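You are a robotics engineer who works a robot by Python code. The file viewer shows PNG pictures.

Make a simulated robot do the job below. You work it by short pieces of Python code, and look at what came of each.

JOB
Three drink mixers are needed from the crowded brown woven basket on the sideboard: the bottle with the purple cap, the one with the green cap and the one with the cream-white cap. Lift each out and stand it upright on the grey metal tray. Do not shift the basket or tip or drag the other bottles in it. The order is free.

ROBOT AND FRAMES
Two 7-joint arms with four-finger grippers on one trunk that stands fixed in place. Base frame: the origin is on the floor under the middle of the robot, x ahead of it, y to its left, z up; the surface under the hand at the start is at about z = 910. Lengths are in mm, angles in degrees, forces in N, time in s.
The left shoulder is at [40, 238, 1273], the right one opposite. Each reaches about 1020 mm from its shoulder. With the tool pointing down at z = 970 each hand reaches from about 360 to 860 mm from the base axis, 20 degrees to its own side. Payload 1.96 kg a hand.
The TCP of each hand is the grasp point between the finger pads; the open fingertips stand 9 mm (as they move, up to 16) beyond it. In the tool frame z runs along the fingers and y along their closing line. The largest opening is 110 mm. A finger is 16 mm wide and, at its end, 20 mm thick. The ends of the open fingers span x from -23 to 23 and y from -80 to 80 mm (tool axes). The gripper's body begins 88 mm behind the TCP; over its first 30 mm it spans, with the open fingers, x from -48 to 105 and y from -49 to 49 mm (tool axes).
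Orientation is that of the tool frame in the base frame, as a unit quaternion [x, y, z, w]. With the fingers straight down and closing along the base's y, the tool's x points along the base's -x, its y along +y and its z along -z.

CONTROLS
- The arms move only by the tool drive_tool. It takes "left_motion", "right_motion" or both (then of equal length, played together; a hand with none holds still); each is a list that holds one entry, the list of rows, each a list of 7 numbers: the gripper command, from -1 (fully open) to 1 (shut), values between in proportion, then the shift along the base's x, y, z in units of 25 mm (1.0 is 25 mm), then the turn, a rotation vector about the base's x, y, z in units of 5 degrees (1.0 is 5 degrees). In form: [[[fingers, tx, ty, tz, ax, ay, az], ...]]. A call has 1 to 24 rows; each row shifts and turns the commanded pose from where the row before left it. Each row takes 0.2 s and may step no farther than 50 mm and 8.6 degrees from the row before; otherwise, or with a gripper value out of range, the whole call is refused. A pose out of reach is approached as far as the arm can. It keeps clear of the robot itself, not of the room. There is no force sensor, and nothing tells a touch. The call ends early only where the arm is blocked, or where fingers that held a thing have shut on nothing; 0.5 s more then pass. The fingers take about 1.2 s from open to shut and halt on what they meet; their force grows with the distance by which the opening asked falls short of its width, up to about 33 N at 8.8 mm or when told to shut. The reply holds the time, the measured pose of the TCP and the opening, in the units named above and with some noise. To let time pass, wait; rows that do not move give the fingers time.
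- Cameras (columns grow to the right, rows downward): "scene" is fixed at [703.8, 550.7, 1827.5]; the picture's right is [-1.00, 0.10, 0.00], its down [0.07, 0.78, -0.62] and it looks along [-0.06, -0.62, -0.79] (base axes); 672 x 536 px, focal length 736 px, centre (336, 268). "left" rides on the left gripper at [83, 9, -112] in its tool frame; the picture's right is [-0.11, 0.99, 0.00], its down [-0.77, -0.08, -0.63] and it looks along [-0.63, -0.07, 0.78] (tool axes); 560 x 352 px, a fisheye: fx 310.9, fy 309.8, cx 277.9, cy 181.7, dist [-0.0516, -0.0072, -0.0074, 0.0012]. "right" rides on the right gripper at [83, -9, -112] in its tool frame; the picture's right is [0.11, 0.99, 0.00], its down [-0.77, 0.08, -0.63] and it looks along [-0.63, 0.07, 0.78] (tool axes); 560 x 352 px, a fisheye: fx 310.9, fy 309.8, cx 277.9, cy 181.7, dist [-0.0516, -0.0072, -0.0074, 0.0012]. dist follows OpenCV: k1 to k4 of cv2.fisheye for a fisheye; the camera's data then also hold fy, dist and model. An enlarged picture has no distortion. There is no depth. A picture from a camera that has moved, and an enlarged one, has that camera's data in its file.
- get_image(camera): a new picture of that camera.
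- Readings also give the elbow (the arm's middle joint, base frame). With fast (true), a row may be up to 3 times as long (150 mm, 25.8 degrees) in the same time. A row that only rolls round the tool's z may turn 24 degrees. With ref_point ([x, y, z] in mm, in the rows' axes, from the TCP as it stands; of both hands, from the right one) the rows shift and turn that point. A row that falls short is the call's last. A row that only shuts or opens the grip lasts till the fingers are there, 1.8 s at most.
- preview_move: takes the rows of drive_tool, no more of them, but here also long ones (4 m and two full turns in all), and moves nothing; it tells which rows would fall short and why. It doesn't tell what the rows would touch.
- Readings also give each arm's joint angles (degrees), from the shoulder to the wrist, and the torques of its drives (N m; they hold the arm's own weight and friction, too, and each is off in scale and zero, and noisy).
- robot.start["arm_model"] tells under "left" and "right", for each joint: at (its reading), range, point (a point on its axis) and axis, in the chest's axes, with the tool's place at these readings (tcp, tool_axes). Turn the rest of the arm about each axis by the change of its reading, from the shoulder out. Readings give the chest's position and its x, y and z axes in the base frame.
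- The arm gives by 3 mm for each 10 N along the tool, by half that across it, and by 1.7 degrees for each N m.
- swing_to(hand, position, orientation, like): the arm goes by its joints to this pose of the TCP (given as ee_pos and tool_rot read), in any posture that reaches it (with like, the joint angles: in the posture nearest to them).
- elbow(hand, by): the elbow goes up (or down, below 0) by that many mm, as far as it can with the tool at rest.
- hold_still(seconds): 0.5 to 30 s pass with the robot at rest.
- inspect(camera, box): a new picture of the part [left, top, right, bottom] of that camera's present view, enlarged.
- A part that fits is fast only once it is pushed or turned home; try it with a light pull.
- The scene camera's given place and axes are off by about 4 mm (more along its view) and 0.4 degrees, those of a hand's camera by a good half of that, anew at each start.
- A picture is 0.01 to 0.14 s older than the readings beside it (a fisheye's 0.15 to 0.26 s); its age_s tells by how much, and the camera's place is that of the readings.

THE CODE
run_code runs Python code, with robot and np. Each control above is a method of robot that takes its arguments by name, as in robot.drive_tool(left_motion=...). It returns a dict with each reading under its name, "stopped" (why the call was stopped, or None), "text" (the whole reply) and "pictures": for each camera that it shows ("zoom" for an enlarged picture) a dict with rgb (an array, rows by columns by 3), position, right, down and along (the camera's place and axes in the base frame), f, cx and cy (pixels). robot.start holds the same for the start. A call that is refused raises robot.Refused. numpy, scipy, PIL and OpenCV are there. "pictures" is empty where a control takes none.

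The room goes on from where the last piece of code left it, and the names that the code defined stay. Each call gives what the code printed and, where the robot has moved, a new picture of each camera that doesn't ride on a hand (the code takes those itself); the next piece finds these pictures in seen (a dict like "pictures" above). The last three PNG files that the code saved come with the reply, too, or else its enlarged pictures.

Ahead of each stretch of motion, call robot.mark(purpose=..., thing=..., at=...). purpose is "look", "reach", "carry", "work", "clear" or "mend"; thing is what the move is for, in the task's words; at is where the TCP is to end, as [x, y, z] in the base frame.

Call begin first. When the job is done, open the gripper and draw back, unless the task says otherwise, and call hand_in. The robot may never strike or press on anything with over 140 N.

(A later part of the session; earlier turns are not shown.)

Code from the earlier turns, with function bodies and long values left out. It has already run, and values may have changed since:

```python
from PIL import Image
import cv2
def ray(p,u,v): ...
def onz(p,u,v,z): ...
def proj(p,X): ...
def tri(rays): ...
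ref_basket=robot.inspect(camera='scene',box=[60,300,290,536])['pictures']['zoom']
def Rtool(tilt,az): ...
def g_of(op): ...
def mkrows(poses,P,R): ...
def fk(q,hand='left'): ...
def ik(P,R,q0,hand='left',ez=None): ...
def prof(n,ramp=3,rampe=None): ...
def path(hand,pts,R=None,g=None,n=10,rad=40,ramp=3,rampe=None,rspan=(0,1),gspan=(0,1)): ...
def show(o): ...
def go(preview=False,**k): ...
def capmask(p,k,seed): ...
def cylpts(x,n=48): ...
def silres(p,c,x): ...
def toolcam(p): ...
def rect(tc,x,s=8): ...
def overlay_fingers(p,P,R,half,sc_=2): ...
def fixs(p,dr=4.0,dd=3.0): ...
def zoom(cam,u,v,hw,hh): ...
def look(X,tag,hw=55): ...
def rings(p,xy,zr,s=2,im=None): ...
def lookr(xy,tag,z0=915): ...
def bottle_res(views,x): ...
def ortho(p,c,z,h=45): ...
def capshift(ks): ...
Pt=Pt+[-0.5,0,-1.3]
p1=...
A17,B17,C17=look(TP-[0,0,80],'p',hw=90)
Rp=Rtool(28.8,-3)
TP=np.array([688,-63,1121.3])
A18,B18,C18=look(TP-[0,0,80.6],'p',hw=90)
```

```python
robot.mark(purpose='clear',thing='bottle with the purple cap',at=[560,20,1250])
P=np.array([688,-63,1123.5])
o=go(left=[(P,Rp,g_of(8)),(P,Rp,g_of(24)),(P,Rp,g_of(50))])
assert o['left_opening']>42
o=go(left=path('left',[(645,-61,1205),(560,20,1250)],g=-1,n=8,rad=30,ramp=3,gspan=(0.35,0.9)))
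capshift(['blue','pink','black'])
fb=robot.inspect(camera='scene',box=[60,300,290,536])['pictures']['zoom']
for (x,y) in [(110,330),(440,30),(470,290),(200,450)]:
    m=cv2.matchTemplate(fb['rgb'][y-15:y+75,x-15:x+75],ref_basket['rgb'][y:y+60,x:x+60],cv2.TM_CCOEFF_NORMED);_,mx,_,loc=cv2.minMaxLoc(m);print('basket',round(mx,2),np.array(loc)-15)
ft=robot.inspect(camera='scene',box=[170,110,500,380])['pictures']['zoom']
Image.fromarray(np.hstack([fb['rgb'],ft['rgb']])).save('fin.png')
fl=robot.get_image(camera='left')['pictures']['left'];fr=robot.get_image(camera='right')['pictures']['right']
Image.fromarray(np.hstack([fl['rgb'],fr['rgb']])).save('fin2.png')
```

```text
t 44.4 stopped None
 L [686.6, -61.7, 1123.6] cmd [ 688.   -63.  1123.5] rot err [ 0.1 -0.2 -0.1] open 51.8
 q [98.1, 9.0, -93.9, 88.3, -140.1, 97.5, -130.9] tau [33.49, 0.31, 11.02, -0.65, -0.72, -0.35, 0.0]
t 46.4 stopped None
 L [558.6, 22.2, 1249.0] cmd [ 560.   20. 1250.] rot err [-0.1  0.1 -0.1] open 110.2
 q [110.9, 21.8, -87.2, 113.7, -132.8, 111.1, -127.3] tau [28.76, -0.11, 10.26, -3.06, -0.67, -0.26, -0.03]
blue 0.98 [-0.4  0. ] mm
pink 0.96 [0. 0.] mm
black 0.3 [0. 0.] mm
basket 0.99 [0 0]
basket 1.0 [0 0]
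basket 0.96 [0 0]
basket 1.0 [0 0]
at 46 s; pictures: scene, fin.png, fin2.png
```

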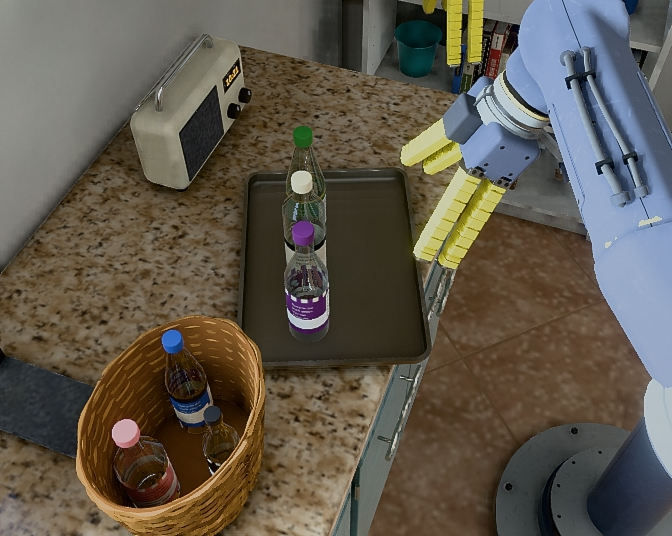

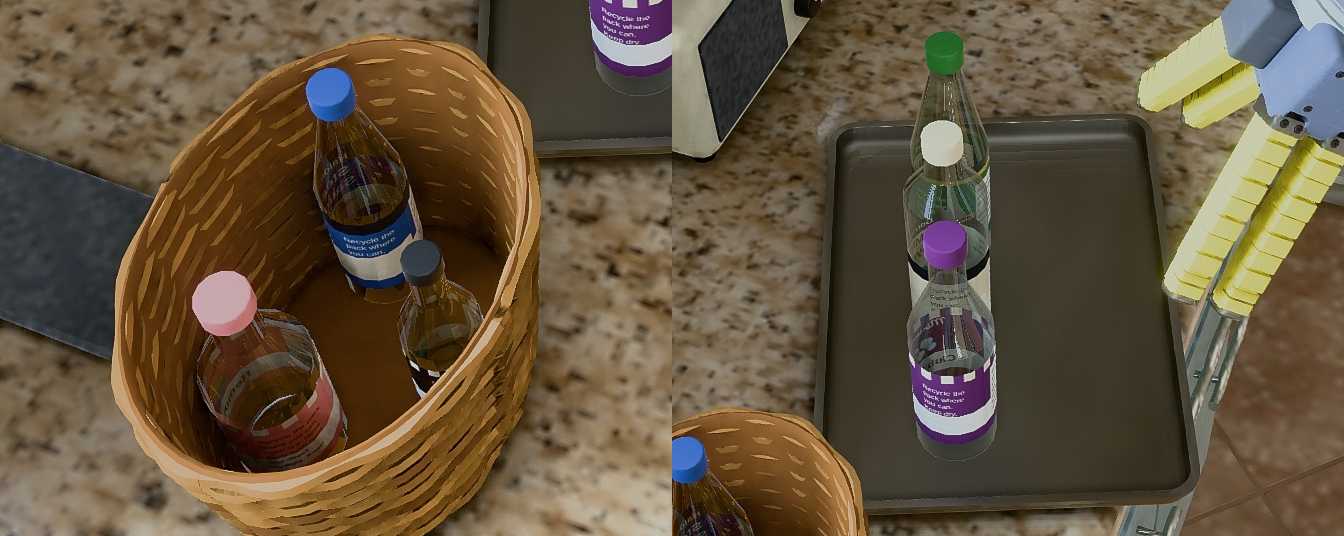

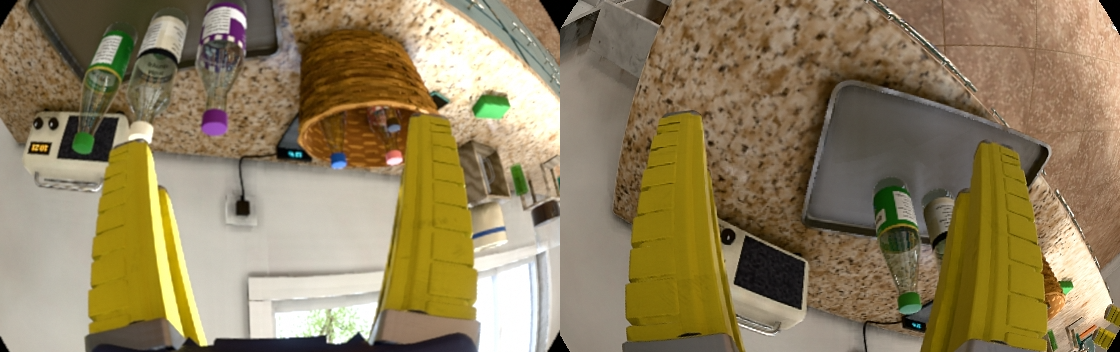

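Request:
hand_in()

```text
Handed in.
```

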